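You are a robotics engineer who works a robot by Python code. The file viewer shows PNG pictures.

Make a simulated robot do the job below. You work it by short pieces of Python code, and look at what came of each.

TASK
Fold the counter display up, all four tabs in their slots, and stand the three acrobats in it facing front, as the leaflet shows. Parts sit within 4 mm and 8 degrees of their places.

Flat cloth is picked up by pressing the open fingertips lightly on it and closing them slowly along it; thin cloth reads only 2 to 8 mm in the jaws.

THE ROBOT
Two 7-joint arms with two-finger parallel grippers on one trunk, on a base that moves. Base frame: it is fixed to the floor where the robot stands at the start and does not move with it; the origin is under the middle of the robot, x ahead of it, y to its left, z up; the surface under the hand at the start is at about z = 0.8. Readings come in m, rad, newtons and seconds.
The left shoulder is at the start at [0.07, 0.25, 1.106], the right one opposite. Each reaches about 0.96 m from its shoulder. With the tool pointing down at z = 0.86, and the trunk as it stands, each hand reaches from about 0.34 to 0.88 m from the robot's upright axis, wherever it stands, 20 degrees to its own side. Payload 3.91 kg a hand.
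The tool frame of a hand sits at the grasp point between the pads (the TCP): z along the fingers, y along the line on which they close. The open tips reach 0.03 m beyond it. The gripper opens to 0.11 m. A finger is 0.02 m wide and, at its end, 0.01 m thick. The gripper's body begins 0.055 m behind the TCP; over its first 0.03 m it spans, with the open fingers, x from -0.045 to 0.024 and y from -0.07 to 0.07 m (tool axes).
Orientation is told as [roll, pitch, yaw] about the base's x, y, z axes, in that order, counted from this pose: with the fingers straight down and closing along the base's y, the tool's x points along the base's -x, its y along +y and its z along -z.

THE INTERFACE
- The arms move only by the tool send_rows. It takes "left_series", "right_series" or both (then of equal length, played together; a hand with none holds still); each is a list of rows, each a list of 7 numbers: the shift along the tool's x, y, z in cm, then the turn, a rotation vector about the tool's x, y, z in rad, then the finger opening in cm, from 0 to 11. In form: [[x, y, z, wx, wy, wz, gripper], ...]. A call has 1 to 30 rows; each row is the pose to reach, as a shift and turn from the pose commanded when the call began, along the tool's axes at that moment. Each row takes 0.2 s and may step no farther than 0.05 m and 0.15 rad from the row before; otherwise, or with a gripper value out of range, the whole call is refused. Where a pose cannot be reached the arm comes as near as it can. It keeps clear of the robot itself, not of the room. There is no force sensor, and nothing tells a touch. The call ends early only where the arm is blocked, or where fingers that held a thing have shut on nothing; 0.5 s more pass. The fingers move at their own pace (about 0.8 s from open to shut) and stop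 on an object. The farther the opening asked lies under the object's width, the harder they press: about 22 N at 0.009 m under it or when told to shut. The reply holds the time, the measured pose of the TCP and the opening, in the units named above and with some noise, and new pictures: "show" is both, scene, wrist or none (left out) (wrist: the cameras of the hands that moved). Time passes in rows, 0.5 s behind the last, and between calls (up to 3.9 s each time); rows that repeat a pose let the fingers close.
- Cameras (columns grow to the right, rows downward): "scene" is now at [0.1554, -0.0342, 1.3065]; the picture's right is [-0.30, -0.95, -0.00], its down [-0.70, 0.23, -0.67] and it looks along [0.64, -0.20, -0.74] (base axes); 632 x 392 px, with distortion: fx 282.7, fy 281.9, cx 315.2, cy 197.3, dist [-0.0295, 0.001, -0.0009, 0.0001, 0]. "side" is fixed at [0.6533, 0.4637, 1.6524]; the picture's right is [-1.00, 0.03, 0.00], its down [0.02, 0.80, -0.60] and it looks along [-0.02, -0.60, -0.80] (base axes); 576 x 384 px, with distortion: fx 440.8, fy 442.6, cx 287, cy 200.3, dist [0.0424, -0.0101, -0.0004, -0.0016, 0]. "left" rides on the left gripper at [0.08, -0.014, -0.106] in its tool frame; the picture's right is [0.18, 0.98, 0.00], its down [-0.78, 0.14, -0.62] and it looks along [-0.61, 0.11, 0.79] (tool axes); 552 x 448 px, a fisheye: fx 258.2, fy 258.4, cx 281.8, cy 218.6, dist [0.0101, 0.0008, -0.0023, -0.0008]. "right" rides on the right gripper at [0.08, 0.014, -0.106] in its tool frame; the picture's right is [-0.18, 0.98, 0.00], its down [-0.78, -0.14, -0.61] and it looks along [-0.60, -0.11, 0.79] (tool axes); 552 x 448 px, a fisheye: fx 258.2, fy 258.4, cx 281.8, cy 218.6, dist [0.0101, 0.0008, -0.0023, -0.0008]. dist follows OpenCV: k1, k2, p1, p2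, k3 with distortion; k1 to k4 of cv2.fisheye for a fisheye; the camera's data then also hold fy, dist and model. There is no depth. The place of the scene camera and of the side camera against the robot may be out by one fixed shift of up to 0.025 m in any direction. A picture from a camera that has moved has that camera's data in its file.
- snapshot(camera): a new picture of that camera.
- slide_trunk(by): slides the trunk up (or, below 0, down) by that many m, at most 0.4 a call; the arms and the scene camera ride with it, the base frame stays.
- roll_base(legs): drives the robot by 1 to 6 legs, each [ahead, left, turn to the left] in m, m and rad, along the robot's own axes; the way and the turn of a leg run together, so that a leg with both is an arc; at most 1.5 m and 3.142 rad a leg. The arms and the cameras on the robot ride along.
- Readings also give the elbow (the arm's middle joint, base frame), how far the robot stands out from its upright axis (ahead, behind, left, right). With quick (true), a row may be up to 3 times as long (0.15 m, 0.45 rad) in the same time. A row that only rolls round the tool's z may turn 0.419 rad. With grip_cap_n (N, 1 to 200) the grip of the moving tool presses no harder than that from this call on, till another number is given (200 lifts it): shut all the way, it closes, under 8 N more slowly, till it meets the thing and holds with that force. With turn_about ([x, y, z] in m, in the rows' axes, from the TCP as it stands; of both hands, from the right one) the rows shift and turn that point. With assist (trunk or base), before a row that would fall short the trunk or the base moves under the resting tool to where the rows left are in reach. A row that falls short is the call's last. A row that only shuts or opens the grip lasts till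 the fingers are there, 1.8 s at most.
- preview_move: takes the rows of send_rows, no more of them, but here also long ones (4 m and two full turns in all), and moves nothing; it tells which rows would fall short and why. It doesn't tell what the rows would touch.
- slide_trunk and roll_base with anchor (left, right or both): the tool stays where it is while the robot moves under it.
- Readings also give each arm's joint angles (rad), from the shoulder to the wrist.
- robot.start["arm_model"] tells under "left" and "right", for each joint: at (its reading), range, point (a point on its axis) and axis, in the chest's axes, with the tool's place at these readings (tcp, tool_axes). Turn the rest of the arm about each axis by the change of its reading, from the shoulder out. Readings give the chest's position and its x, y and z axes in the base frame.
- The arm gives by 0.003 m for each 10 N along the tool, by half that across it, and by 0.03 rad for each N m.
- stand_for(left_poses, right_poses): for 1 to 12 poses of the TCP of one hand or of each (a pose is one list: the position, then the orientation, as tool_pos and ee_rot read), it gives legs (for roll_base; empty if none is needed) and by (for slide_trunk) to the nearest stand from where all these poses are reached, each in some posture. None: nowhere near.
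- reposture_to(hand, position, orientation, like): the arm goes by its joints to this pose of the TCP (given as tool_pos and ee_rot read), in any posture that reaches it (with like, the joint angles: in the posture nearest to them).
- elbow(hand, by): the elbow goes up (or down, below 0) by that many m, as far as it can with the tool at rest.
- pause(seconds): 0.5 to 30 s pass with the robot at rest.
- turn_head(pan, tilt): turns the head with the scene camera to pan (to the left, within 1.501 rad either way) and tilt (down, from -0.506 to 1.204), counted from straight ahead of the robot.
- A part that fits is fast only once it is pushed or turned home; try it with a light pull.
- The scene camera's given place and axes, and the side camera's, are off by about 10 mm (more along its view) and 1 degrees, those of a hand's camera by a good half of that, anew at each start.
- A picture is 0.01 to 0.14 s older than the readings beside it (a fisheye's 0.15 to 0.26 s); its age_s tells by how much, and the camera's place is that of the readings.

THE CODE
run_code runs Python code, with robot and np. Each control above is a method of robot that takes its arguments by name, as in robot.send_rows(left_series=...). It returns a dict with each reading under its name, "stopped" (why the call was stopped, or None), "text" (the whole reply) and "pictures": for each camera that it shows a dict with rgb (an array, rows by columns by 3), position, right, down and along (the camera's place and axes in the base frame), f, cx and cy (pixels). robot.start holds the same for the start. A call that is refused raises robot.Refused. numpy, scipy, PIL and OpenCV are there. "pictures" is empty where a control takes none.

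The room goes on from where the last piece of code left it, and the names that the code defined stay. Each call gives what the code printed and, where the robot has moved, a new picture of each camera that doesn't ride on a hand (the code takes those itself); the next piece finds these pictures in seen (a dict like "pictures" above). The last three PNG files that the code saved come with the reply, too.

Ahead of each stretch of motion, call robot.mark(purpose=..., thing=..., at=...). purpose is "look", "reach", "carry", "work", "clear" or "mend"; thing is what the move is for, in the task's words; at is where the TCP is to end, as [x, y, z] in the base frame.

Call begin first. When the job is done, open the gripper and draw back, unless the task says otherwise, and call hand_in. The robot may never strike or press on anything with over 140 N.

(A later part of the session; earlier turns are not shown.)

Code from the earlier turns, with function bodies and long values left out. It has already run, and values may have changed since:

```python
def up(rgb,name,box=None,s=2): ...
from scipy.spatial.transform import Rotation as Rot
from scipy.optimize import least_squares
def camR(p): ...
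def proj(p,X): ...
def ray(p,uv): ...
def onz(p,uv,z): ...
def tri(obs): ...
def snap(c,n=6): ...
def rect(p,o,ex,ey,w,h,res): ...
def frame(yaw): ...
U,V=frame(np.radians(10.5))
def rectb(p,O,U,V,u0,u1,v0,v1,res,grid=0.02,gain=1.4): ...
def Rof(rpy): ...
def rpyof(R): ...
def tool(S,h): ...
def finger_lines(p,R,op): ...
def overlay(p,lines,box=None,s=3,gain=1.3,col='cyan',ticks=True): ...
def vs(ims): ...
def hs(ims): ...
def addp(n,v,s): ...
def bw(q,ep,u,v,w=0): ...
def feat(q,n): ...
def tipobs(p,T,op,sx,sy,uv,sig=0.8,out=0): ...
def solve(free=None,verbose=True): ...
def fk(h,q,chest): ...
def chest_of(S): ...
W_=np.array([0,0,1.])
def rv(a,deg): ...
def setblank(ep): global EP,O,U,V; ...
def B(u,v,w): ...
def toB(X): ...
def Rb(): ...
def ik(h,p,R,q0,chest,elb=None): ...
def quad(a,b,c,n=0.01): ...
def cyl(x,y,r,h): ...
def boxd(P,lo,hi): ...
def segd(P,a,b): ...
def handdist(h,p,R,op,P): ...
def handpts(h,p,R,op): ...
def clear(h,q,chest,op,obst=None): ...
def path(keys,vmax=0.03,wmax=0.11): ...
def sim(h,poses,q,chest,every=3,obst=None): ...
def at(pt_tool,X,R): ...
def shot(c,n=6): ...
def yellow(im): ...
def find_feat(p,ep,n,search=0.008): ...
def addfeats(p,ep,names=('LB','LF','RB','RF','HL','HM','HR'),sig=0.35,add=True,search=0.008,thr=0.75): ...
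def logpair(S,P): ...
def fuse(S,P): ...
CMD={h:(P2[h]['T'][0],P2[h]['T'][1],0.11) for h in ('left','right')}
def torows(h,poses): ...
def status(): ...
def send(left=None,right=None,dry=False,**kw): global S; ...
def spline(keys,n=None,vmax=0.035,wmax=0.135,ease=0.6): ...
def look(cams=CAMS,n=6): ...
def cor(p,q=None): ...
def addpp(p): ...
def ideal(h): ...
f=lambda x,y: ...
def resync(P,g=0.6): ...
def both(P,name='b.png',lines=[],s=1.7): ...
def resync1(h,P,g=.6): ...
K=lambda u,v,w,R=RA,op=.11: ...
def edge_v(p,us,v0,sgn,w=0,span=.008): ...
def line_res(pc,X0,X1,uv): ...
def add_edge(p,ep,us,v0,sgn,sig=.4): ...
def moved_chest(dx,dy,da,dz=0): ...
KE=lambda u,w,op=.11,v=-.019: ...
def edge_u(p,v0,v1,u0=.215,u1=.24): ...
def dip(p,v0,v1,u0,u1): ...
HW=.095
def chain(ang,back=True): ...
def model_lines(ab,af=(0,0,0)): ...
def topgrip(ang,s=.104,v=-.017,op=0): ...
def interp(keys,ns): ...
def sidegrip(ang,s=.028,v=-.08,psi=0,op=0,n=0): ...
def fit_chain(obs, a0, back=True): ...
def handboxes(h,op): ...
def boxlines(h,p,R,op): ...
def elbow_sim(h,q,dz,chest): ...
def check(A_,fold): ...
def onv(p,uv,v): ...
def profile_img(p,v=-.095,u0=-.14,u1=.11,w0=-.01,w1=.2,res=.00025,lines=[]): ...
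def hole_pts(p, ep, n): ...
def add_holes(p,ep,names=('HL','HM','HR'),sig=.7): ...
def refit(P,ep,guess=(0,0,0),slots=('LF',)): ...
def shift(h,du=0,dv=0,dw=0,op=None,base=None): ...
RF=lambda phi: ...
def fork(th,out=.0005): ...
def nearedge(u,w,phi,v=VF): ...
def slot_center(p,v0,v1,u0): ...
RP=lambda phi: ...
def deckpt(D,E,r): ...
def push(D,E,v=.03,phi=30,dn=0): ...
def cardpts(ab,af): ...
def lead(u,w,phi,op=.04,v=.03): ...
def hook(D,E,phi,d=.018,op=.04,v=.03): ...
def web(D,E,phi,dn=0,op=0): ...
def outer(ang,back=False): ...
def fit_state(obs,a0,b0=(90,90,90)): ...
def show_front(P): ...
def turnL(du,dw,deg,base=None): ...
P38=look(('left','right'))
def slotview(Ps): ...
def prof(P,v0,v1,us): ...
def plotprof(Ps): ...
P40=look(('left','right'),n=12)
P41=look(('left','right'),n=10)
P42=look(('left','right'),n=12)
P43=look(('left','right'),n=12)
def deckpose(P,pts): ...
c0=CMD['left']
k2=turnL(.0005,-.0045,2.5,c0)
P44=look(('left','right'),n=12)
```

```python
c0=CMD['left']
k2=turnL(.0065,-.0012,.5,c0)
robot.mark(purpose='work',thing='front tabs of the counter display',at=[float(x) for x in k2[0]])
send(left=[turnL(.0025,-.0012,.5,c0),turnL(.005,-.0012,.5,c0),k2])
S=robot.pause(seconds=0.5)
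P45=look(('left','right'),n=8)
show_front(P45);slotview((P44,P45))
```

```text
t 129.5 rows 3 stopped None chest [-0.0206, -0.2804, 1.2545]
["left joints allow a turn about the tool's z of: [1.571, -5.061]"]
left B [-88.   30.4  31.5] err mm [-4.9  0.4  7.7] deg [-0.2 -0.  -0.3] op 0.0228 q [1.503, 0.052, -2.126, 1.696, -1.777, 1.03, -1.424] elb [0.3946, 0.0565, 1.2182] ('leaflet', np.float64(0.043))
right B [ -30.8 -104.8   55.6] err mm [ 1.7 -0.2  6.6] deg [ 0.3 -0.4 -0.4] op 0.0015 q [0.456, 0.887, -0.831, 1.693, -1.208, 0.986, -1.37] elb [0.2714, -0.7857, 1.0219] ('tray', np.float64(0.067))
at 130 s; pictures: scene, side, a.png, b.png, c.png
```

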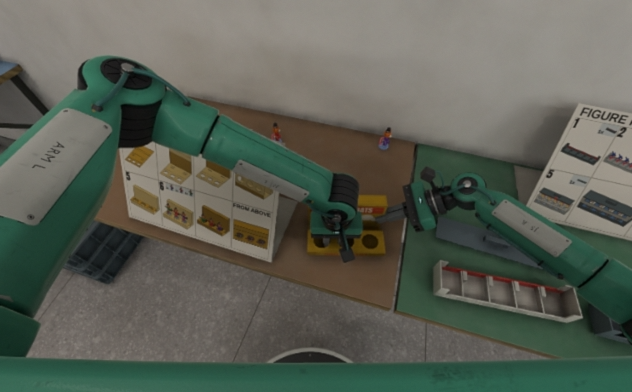

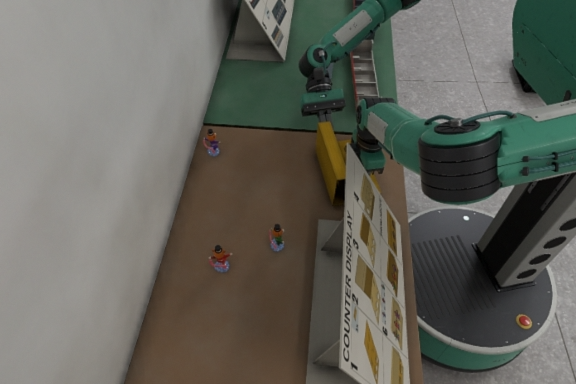

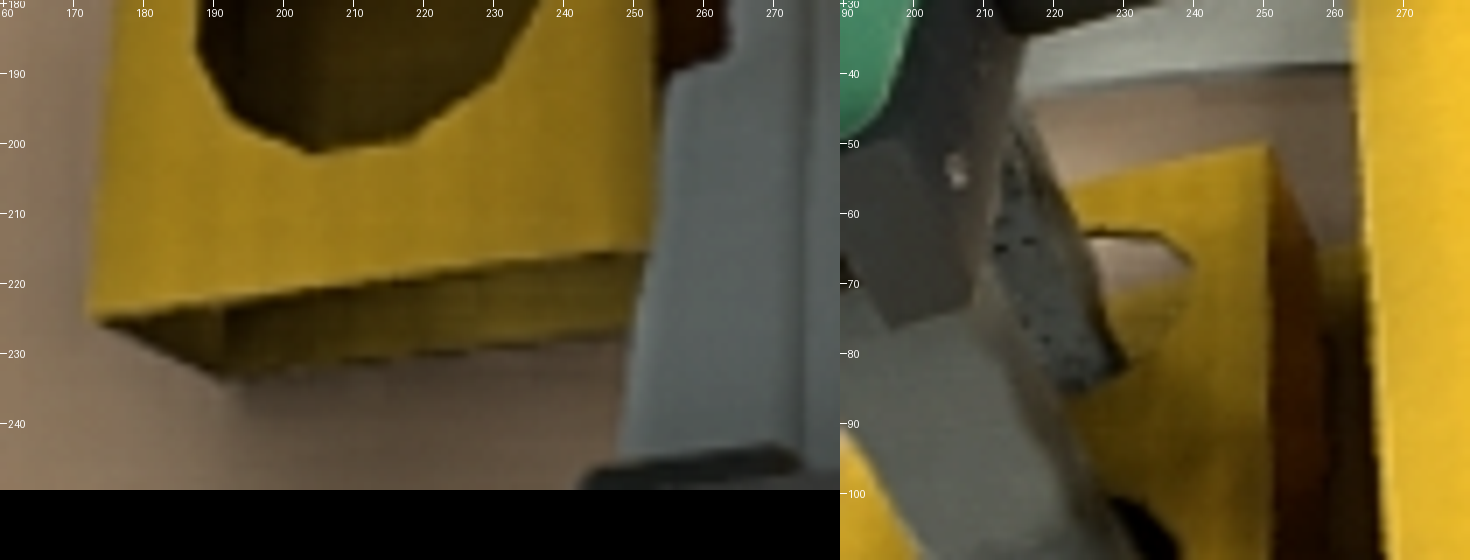

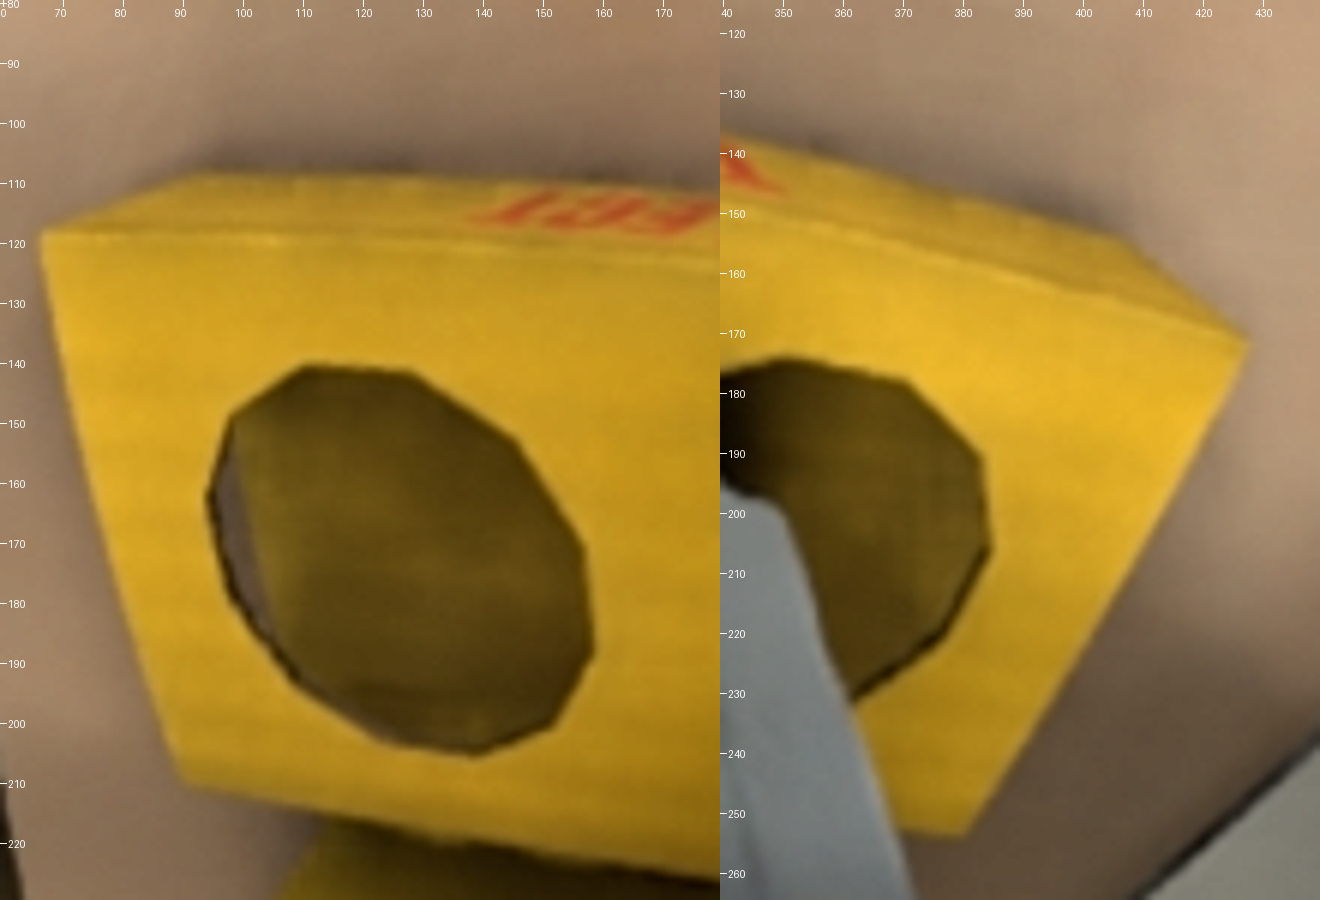

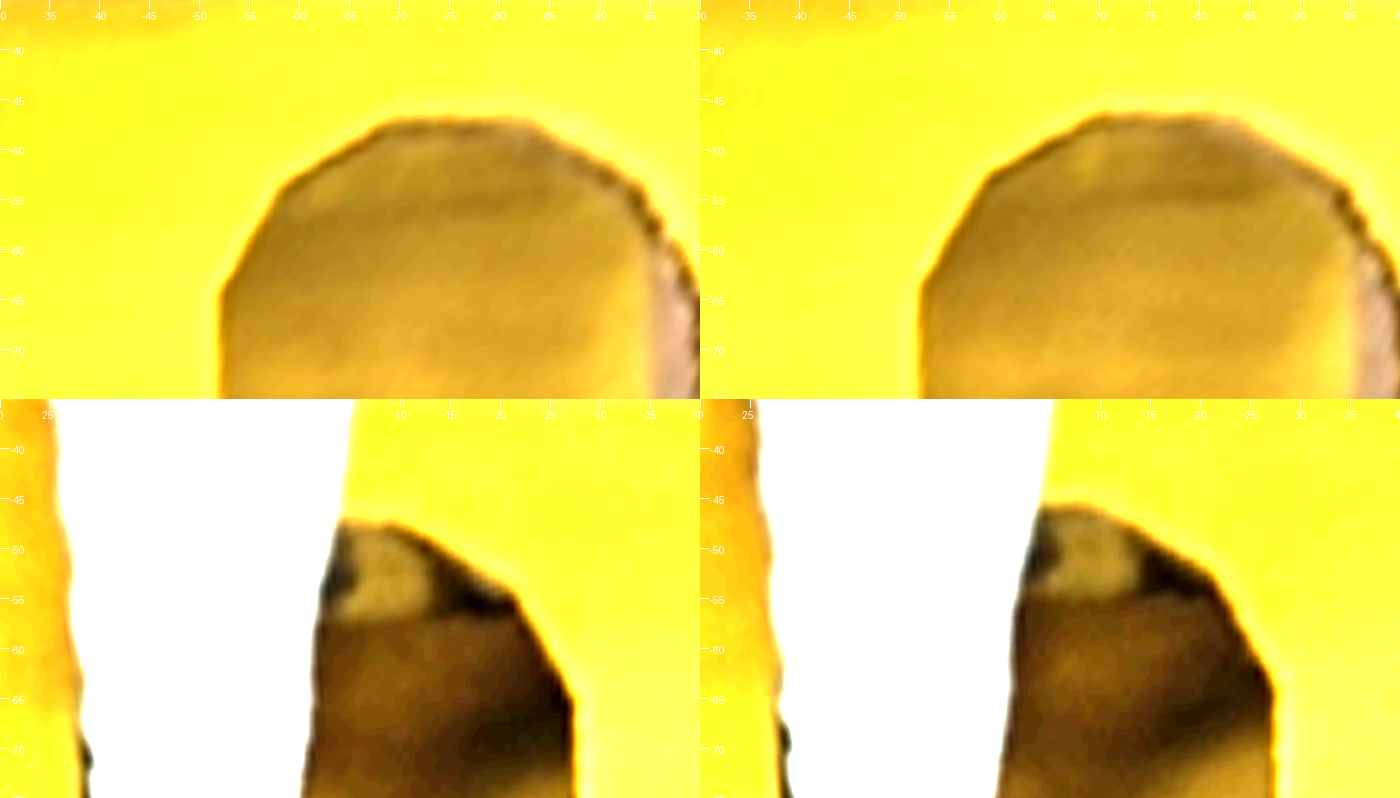

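```python
c0=CMD['left']
k2=turnL(0,.0095,-5.5,c0)
robot.mark(purpose='work',thing='front tabs of the counter display (light pull)',at=[float(x) for x in k2[0]])
send(left=[turnL(0,.003,-1,c0),turnL(0,.0055,-2.5,c0),turnL(0,.008,-4.2,c0),k2])
S=robot.pause(seconds=0.5)
P46=look(('left','right'),n=8)
show_front(P46);slotview((P45,P46))
```

```text
t 131.1 rows 4 stopped None chest [-0.0174, -0.2807, 1.2576]
["left joints allow a turn about the tool's z of: [1.745, -5.061]"]
left B [-86.5  30.3  32.9] err mm [-1.9  0.3 -0.1] deg [ 0.2  0.  -0.3] op 0.0228 q [1.524, 0.03, -2.161, 1.738, -1.895, 1.031, -1.3] elb [0.399, 0.0495, 1.229] ('leaflet', np.float64(0.054))
right B [ -30.  -104.1   56.1] err mm [2.6 0.5 7.1] deg [ 0.5 -0.4 -0.5] op 0.0015 q [0.452, 0.887, -0.831, 1.693, -1.208, 0.983, -1.375] elb [0.2763, -0.7835, 1.0251] ('tray', np.float64(0.068))
at 132 s; pictures: scene, side, a.png, b.png, c.png
```

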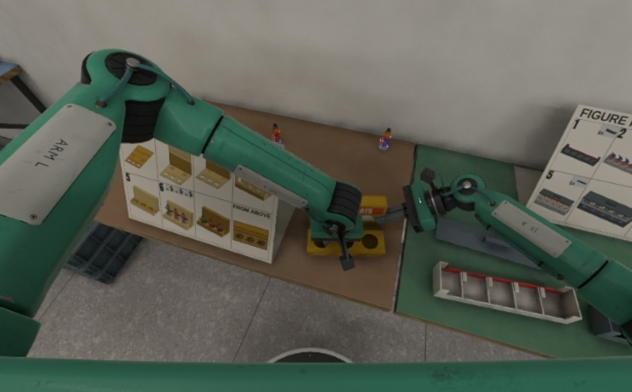

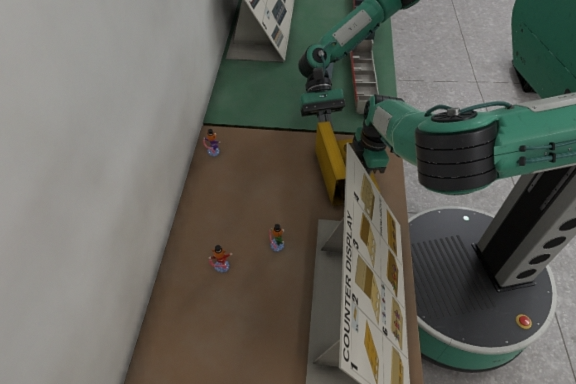

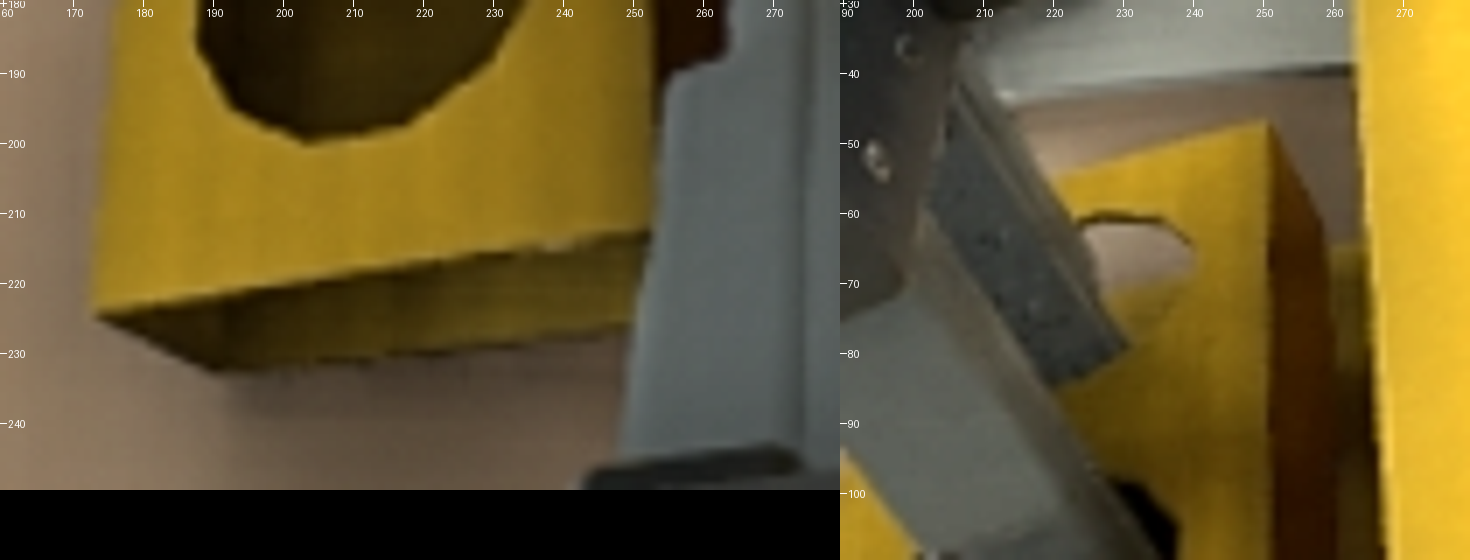

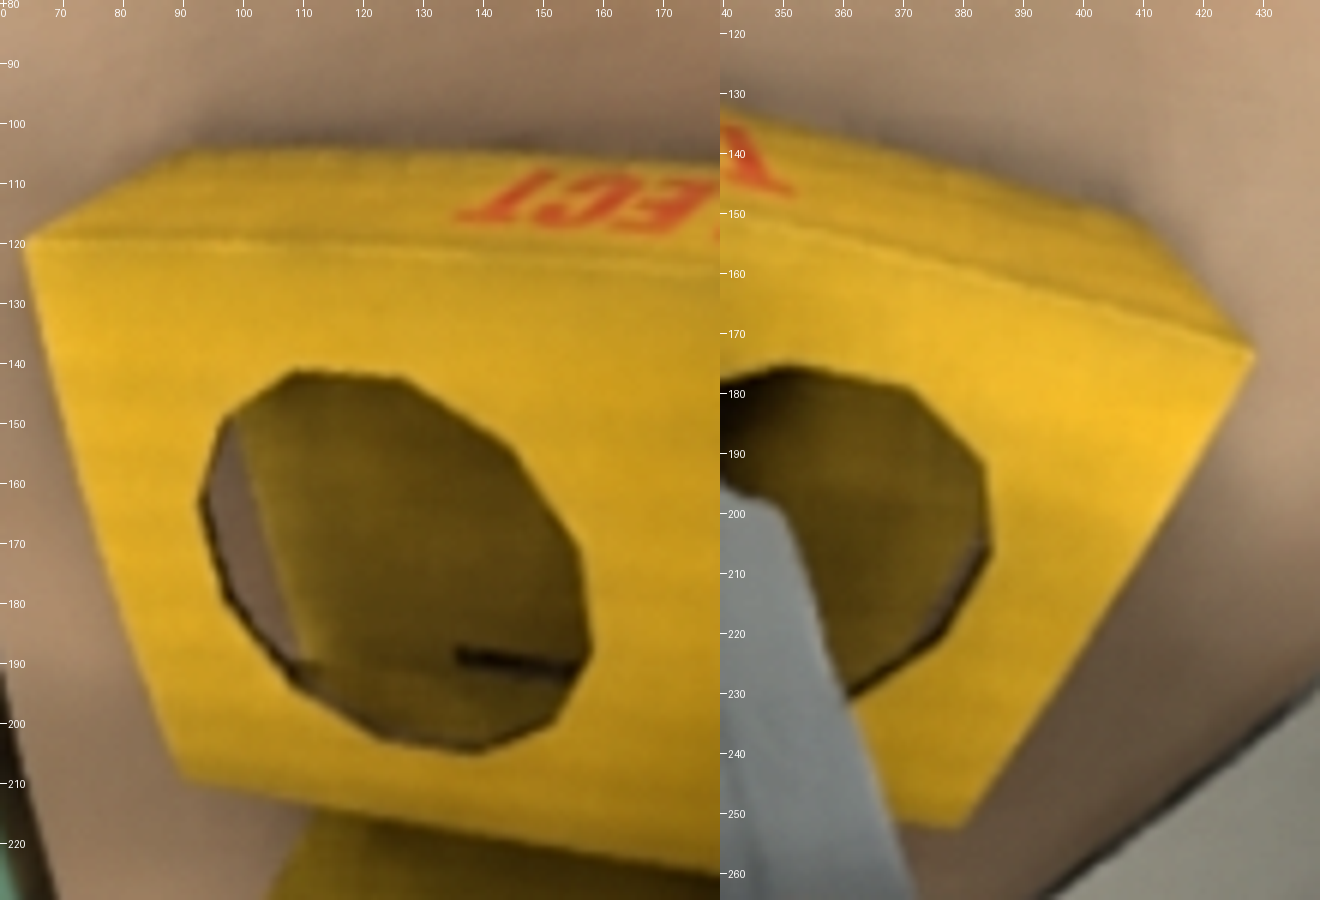

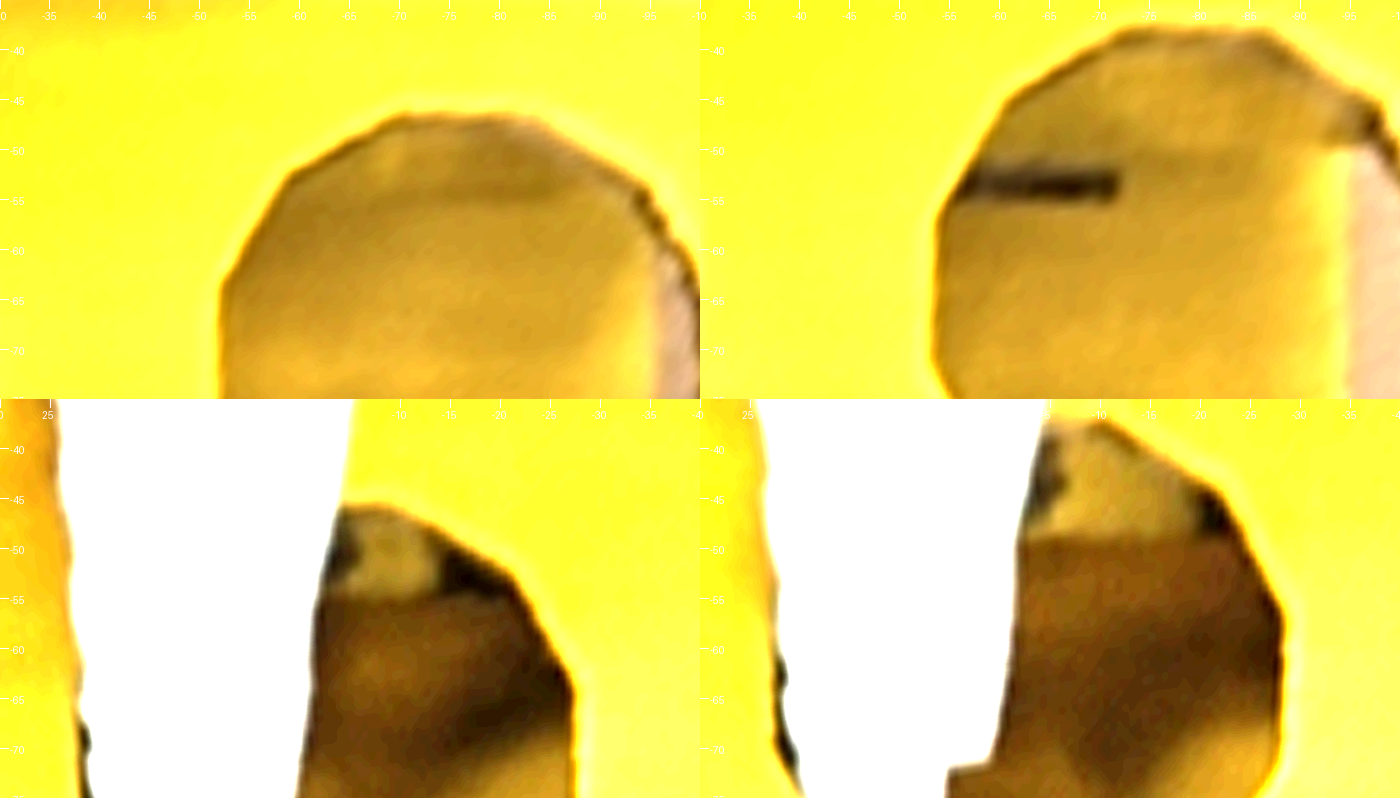

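```python
c0=CMD['left']
k2=turnL(-.0055,-.005,6.5,c0)
robot.mark(purpose='work',thing='front tabs of the counter display',at=[float(x) for x in k2[0]])
send(left=[turnL(-.003,.0005,-.3,c0),turnL(-.006,.0005,-.3,c0),turnL(-.006,-.001,1.3,c0),turnL(-.006,-.0028,3.2,c0),turnL(-.006,-.004,5,c0),k2])
S=robot.pause(seconds=0.5)
P47=look(('left','right'),n=8)
show_front(P47);slotview((P46,P47))
```

```text
t 133.3 rows 6 stopped None chest [-0.0179, -0.2803, 1.2577]
["left joints allow a turn about the tool's z of: [1.571, -5.236]"]
left B [-86.5  30.5  31.5] err mm [1.7 0.5 3.2] deg [ 0.  -0.6  0. ] op 0.0226 q [1.501, 0.045, -2.133, 1.693, -1.77, 1.028, -1.415] elb [0.3932, 0.056, 1.2194] ('leaflet', np.float64(0.042))
right B [ -31.  -102.4   55.9] err mm [1.5 2.2 6.9] deg [ 0.3 -0.3 -0.2] op 0.0014 q [0.454, 0.885, -0.833, 1.691, -1.21, 0.988, -1.375] elb [0.2739, -0.7843, 1.0256] ('tray', np.float64(0.068))
at 134 s; pictures: scene, side, a.png, b.png, c.png
```

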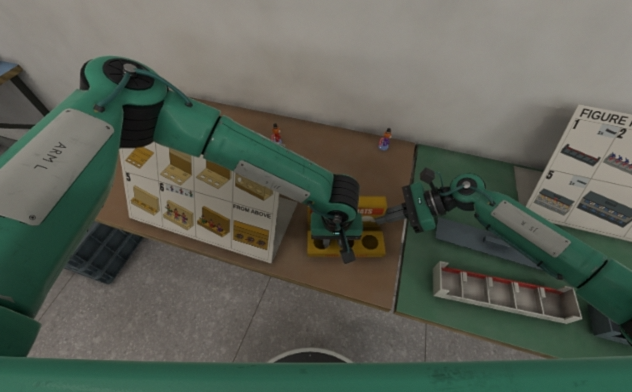

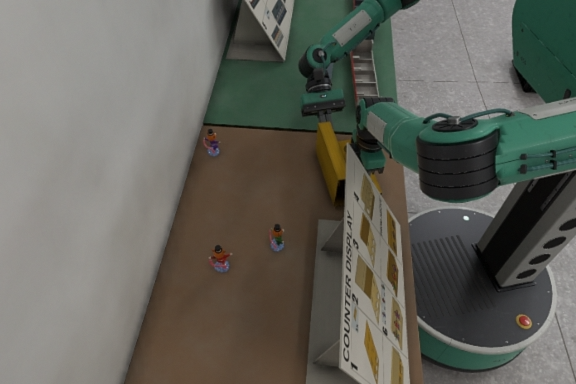

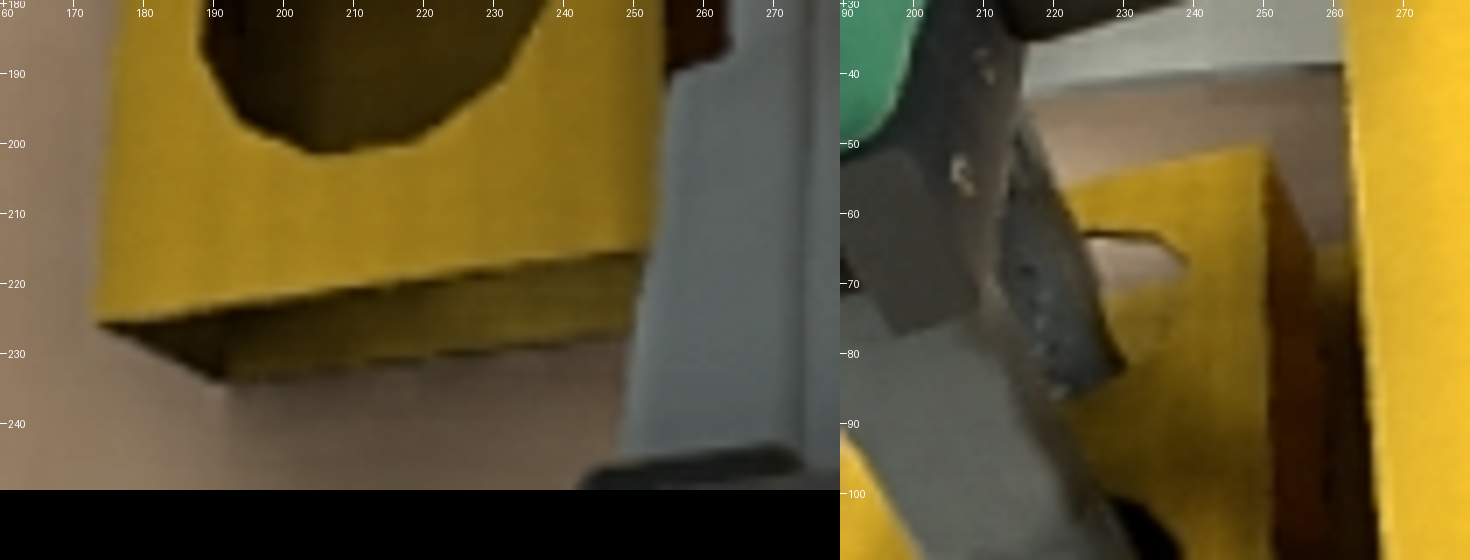

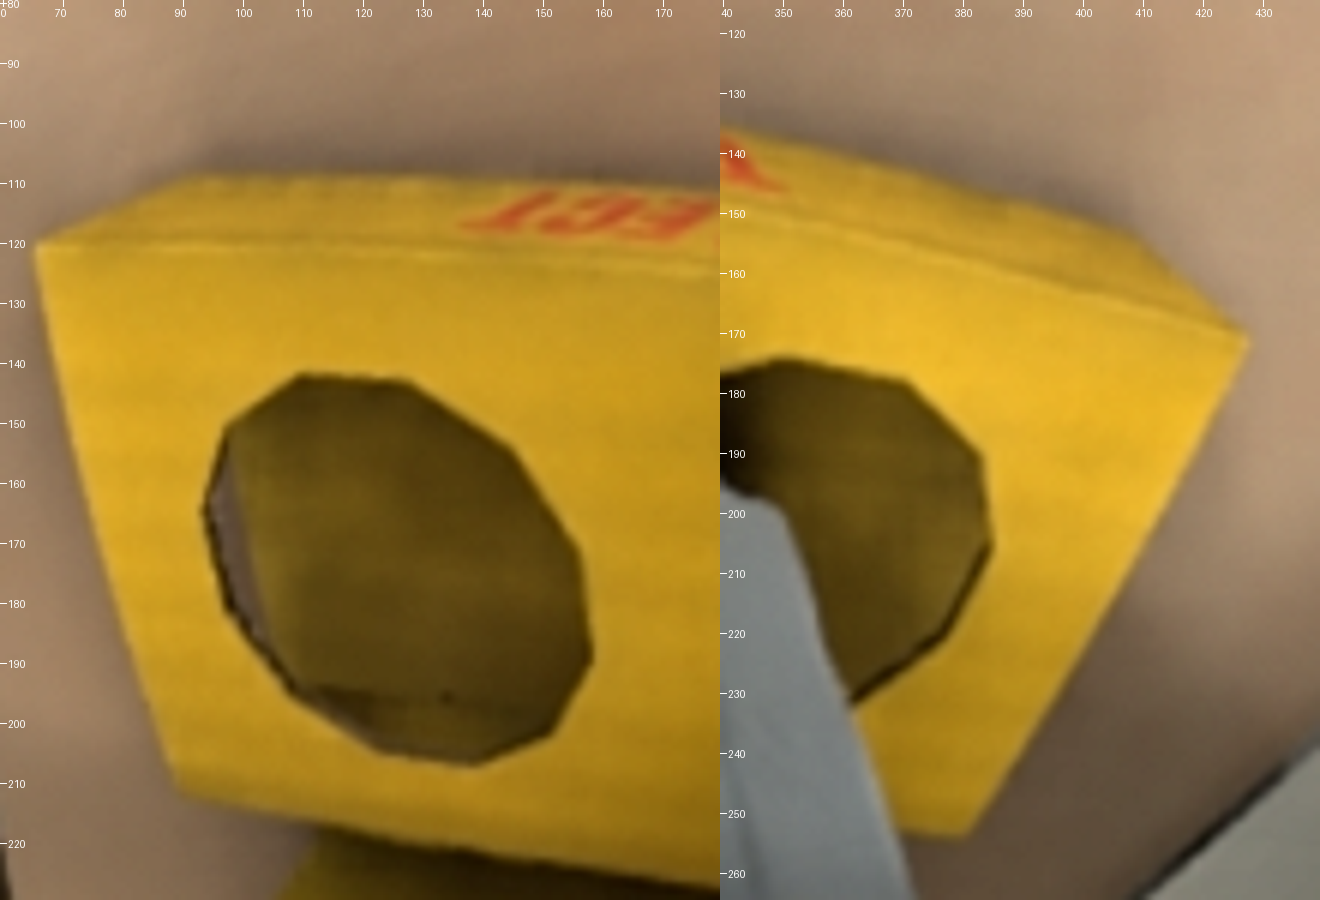

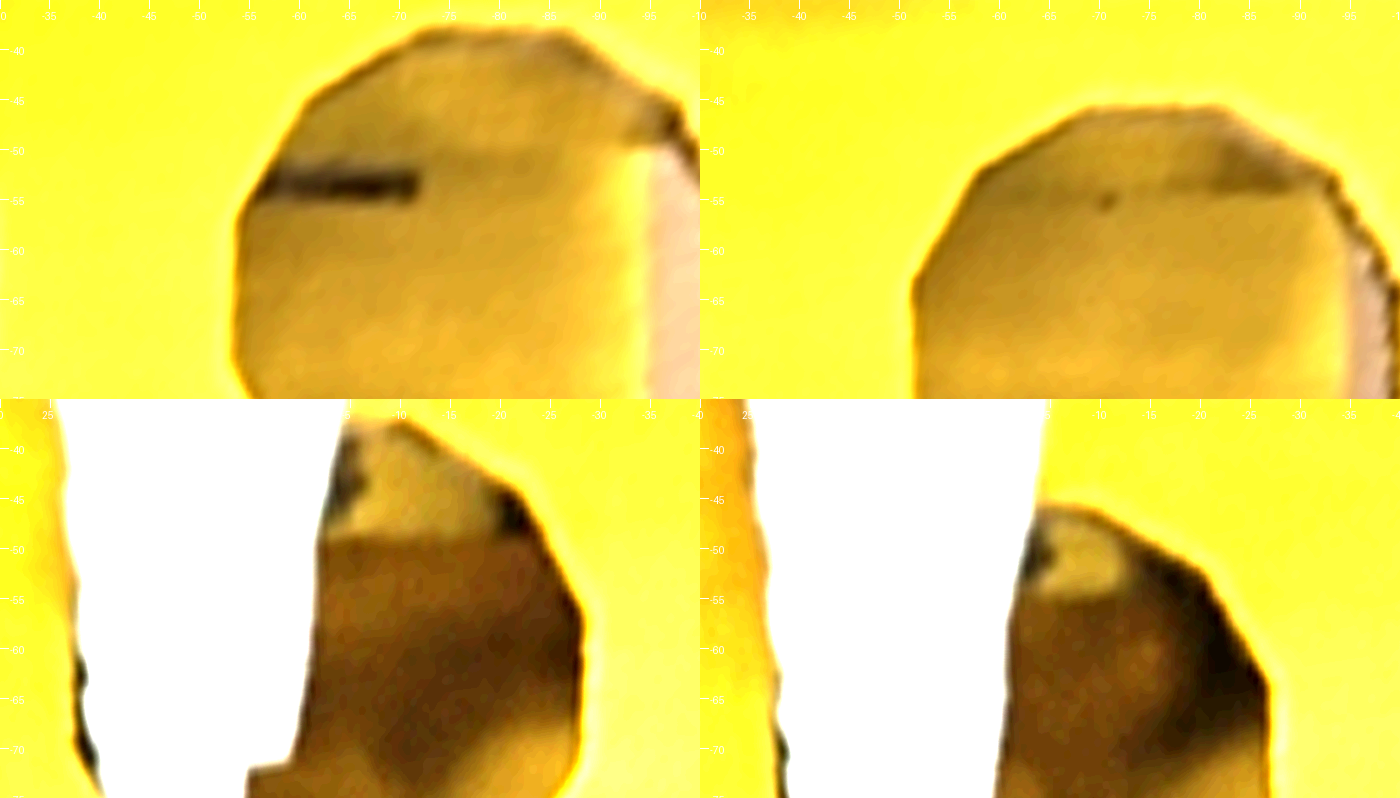

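```python
cr=CMD['right'];Rr=cr[1];TIP=np.array([-.01,0,.03])
print(np.round(np.array([U,V,W_])@Rr,2),toB(tool(S,'right')[0]+Rr@TIP))
k1=shift('right',.0015,.001,.0065,.014)
k2=shift('right',0,-.036,.001,.014,k1)
k3=shift('right',-.0295,-.034,.001,.006,k1)
k4=(at(TIP,B(-.0605,-.062,.030),Rr),Rr,0.)
k5=(at(TIP,B(-.0605,-.06,.0235-.0075),Rr),Rr,0.)
rows=[cr,cr,shift('right',.001,.0005,.005,0.),k1,k1]+spline([k1,(*k2,2.5),(*k3,2),(*k4,3),(*k5,3.5)],n=12)
cp=cardpts((90,90,90),(90,90,90))
for r in rows: print(np.round(toB(r[0]+Rr@TIP)*1000,1),round(r[2],4))
sim('right',rows,S['right_joint angles'],chest_of(S),3)
```

```text
[[-0.01  1.   -0.02]
 [ 0.53  0.02  0.85]
 [ 0.85 -0.   -0.53]] [-0.0315 -0.0822  0.0315]
[-33.  -84.5  24.7] 0
[-33.  -84.5  24.7] 0
[-32.  -84.   29.7] 0.0
[-31.5 -83.5  31.2] 0.014
[-31.5 -83.5  31.2] 0.014
[-31.5 -92.9  31.4] 0.014
[ -31.5 -109.    31.9] 0.014
[ -31.5 -119.2   32.1] 0.014
[ -43.8 -119.    32.2] 0.0113
[ -61.  -117.6   32.2] 0.0062
[ -60.9 -102.6   31.9] 0.0032
[-60.6 -75.1  31. ] 0.0009
[-60.5 -61.9  29.8] 0.0
[-60.5 -60.9  27.2] 0.0
[-60.5 -60.3  22.8] 0.0
[-60.5 -60.   18.4] 0.0
[-60.5 -60.   16. ] 0.0
0 [ 0.514 -0.38   0.851] [ 0.45  0.88 -0.84  1.67 -1.21  1.   -1.39] err 0.00 elb [ 0.28 -0.78  1.02] ('lid', np.float64(0.062))
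3 [ 0.516 -0.379  0.857] [ 0.46  0.88 -0.84  1.68 -1.21  1.   -1.37] err 0.00 elb [ 0.28 -0.78  1.03] ('lid', np.float64(0.068))
6 [ 0.52  -0.404  0.858] [ 0.45  0.91 -0.81  1.66 -1.17  1.03 -1.43] err 0.00 elb [ 0.27 -0.79  1.03] ('lid', np.float64(0.055))
9 [ 0.493 -0.418  0.858] [ 0.38  0.98 -0.8   1.74 -1.15  0.99 -1.44] err 0.00 elb [ 0.25 -0.81  1.04] ('tray', np.float64(0.035))
12 [ 0.483 -0.363  0.856] [ 0.42  0.89 -0.86  1.77 -1.26  0.93 -1.32] err 0.00 elb [ 0.27 -0.79  1.02] ('tray', np.float64(0.056))
15 [ 0.483 -0.361  0.844] [ 0.41  0.88 -0.86  1.75 -1.26  0.93 -1.34] err 0.00 elb [ 0.27 -0.78  1.02] ('tray', np.float64(0.05))
16 [ 0.483 -0.361  0.842] [ 0.41  0.88 -0.86  1.74 -1.26  0.93 -1.34] err 0.00 elb [ 0.27 -0.78  1.02] ('tray', np.float64(0.049))
at 134 s; pictures: none, as the robot has not moved
```

```python
c0=CMD['left']
k2=shift('right',0,-.033,.001,.014,k1)
k3=shift('right',-.0295,-.031,.001,.014,k1)
k4=(k4[0],Rr,0.)
rows=[cr,cr,shift('right',.001,.0005,.004,0.),(k1[0],Rr,0.),k1]+spline([k1,(*k2,2.5),(*k3,2),(*k4,3),(*k5,3.5)],n=13)
rows=[(p,R,o if (o>.0139 or i<5) else 0.) for i,(p,R,o) in enumerate(rows)]
robot.mark(purpose='work',thing='front tabs of the counter display (press home)',at=[float(x) for x in k5[0]])
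send(left=[turnL(.0025,0,0,c0),turnL(.005,0,0,c0)],right=rows)
S=robot.pause(seconds=0.5)
P48=look(('left','right'),n=8)
show_front(P48);slotview((P47,P48))
hs([overlay(cor(P48['left']),[],None,1.5),overlay(cor(P48['right']),[],None,1.5)]).save('a.png')
```

```text
t 137.8 rows 18 stopped None chest [-0.0187, -0.2802, 1.2584]
["left joints allow a turn about the tool's z of: [1.571, -5.236]", "right joints allow a turn about the tool's z of: [5.585, -1.745]"]
left B [-81.7  29.5  30.7] err mm [ 1.6 -0.5  2.4] deg [ 0.1 -0.2  0. ] op 0.0226 q [1.499, 0.049, -2.128, 1.674, -1.752, 1.028, -1.445] elb [0.3925, 0.056, 1.2186] ('leaflet', np.float64(0.038))
right B [-57.7 -80.   47.3] err mm [2.3 0.1 6.9] deg [ 0.4 -0.2  0.1] op 0.0001 q [0.412, 0.881, -0.855, 1.763, -1.26, 0.925, -1.335] elb [0.2663, -0.7842, 1.0205] ('tray', np.float64(0.054))
at 138 s; pictures: scene, side, b.png, c.png, a.png
```

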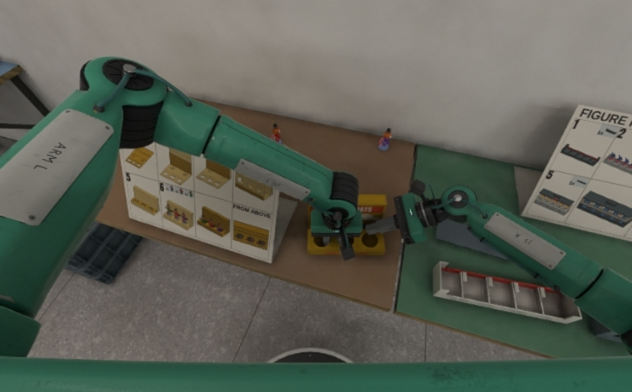

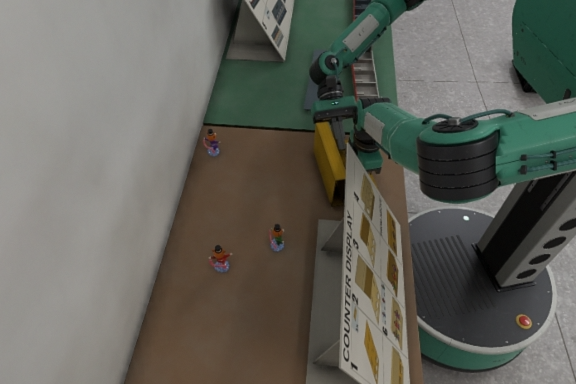

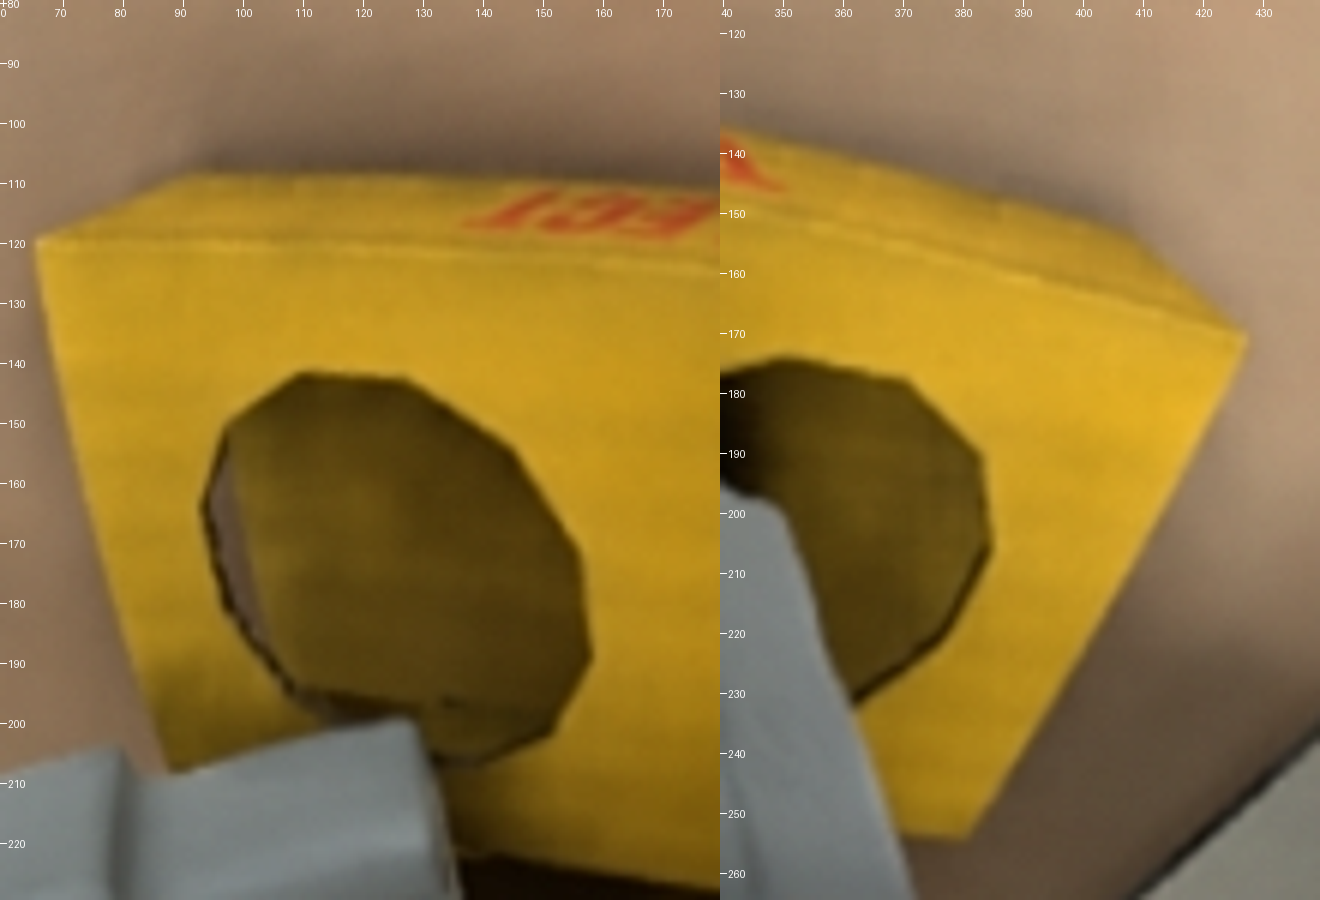

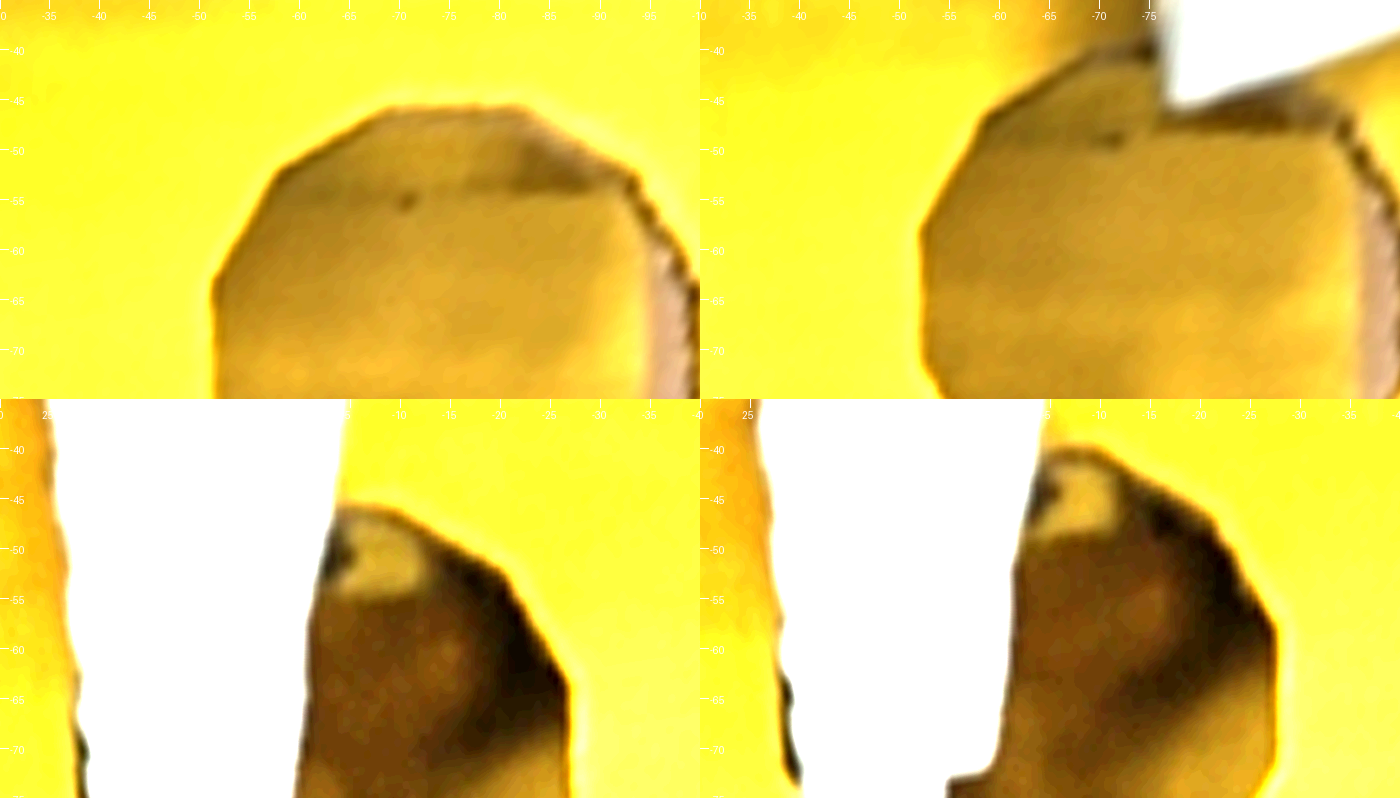

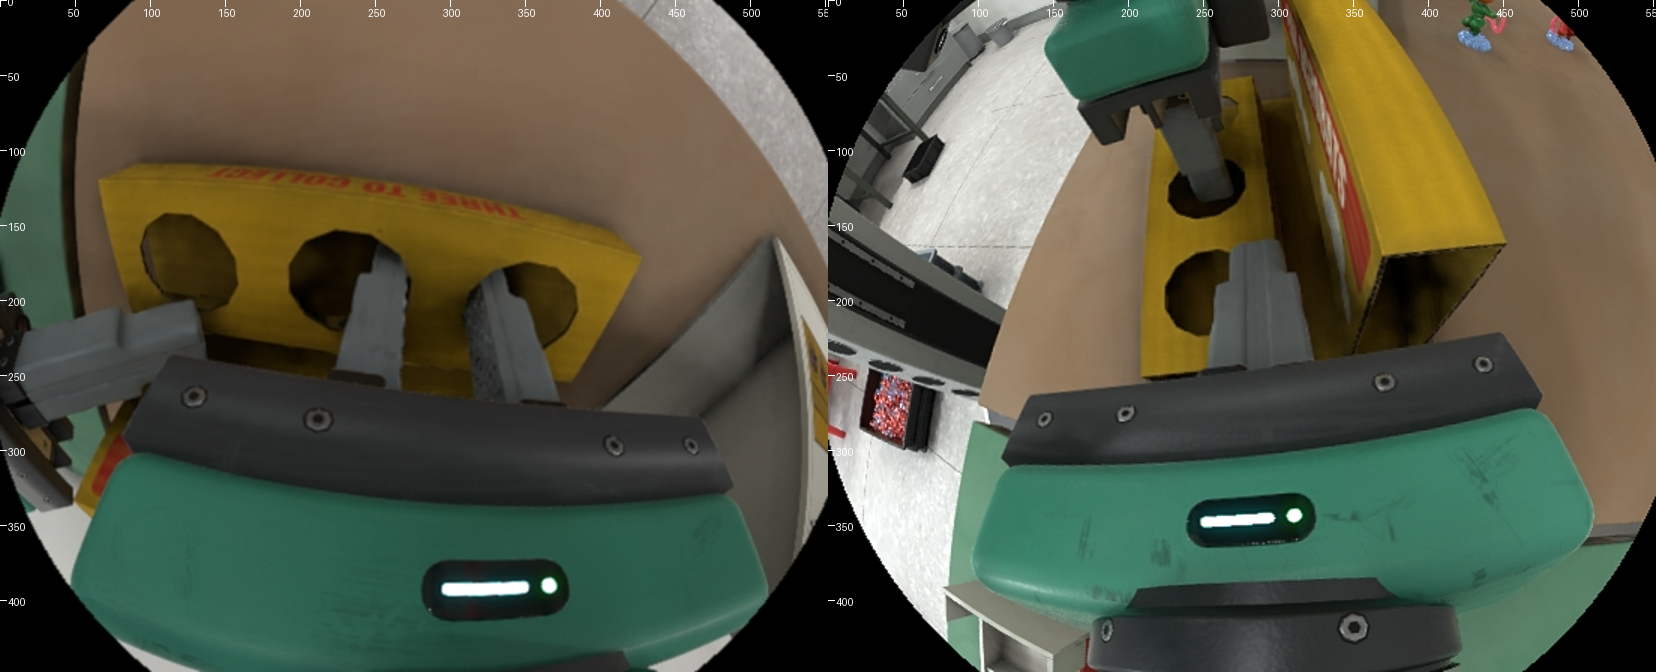

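```python
p=cor(P48['right'])
hs([overlay(p,[],(335,150,460,245),7,gain=2.),overlay(p,[],(260,0,360,95),7,gain=2.5)]).save('a.png')
hs([overlay(p,[],(195,160,275,260),7,gain=2.),overlay(cor(P48['left']),[],(40,270,100,360),8,gain=2.)]).save('b.png')
```

```text
at 138 s; pictures: a.png, b.png
```

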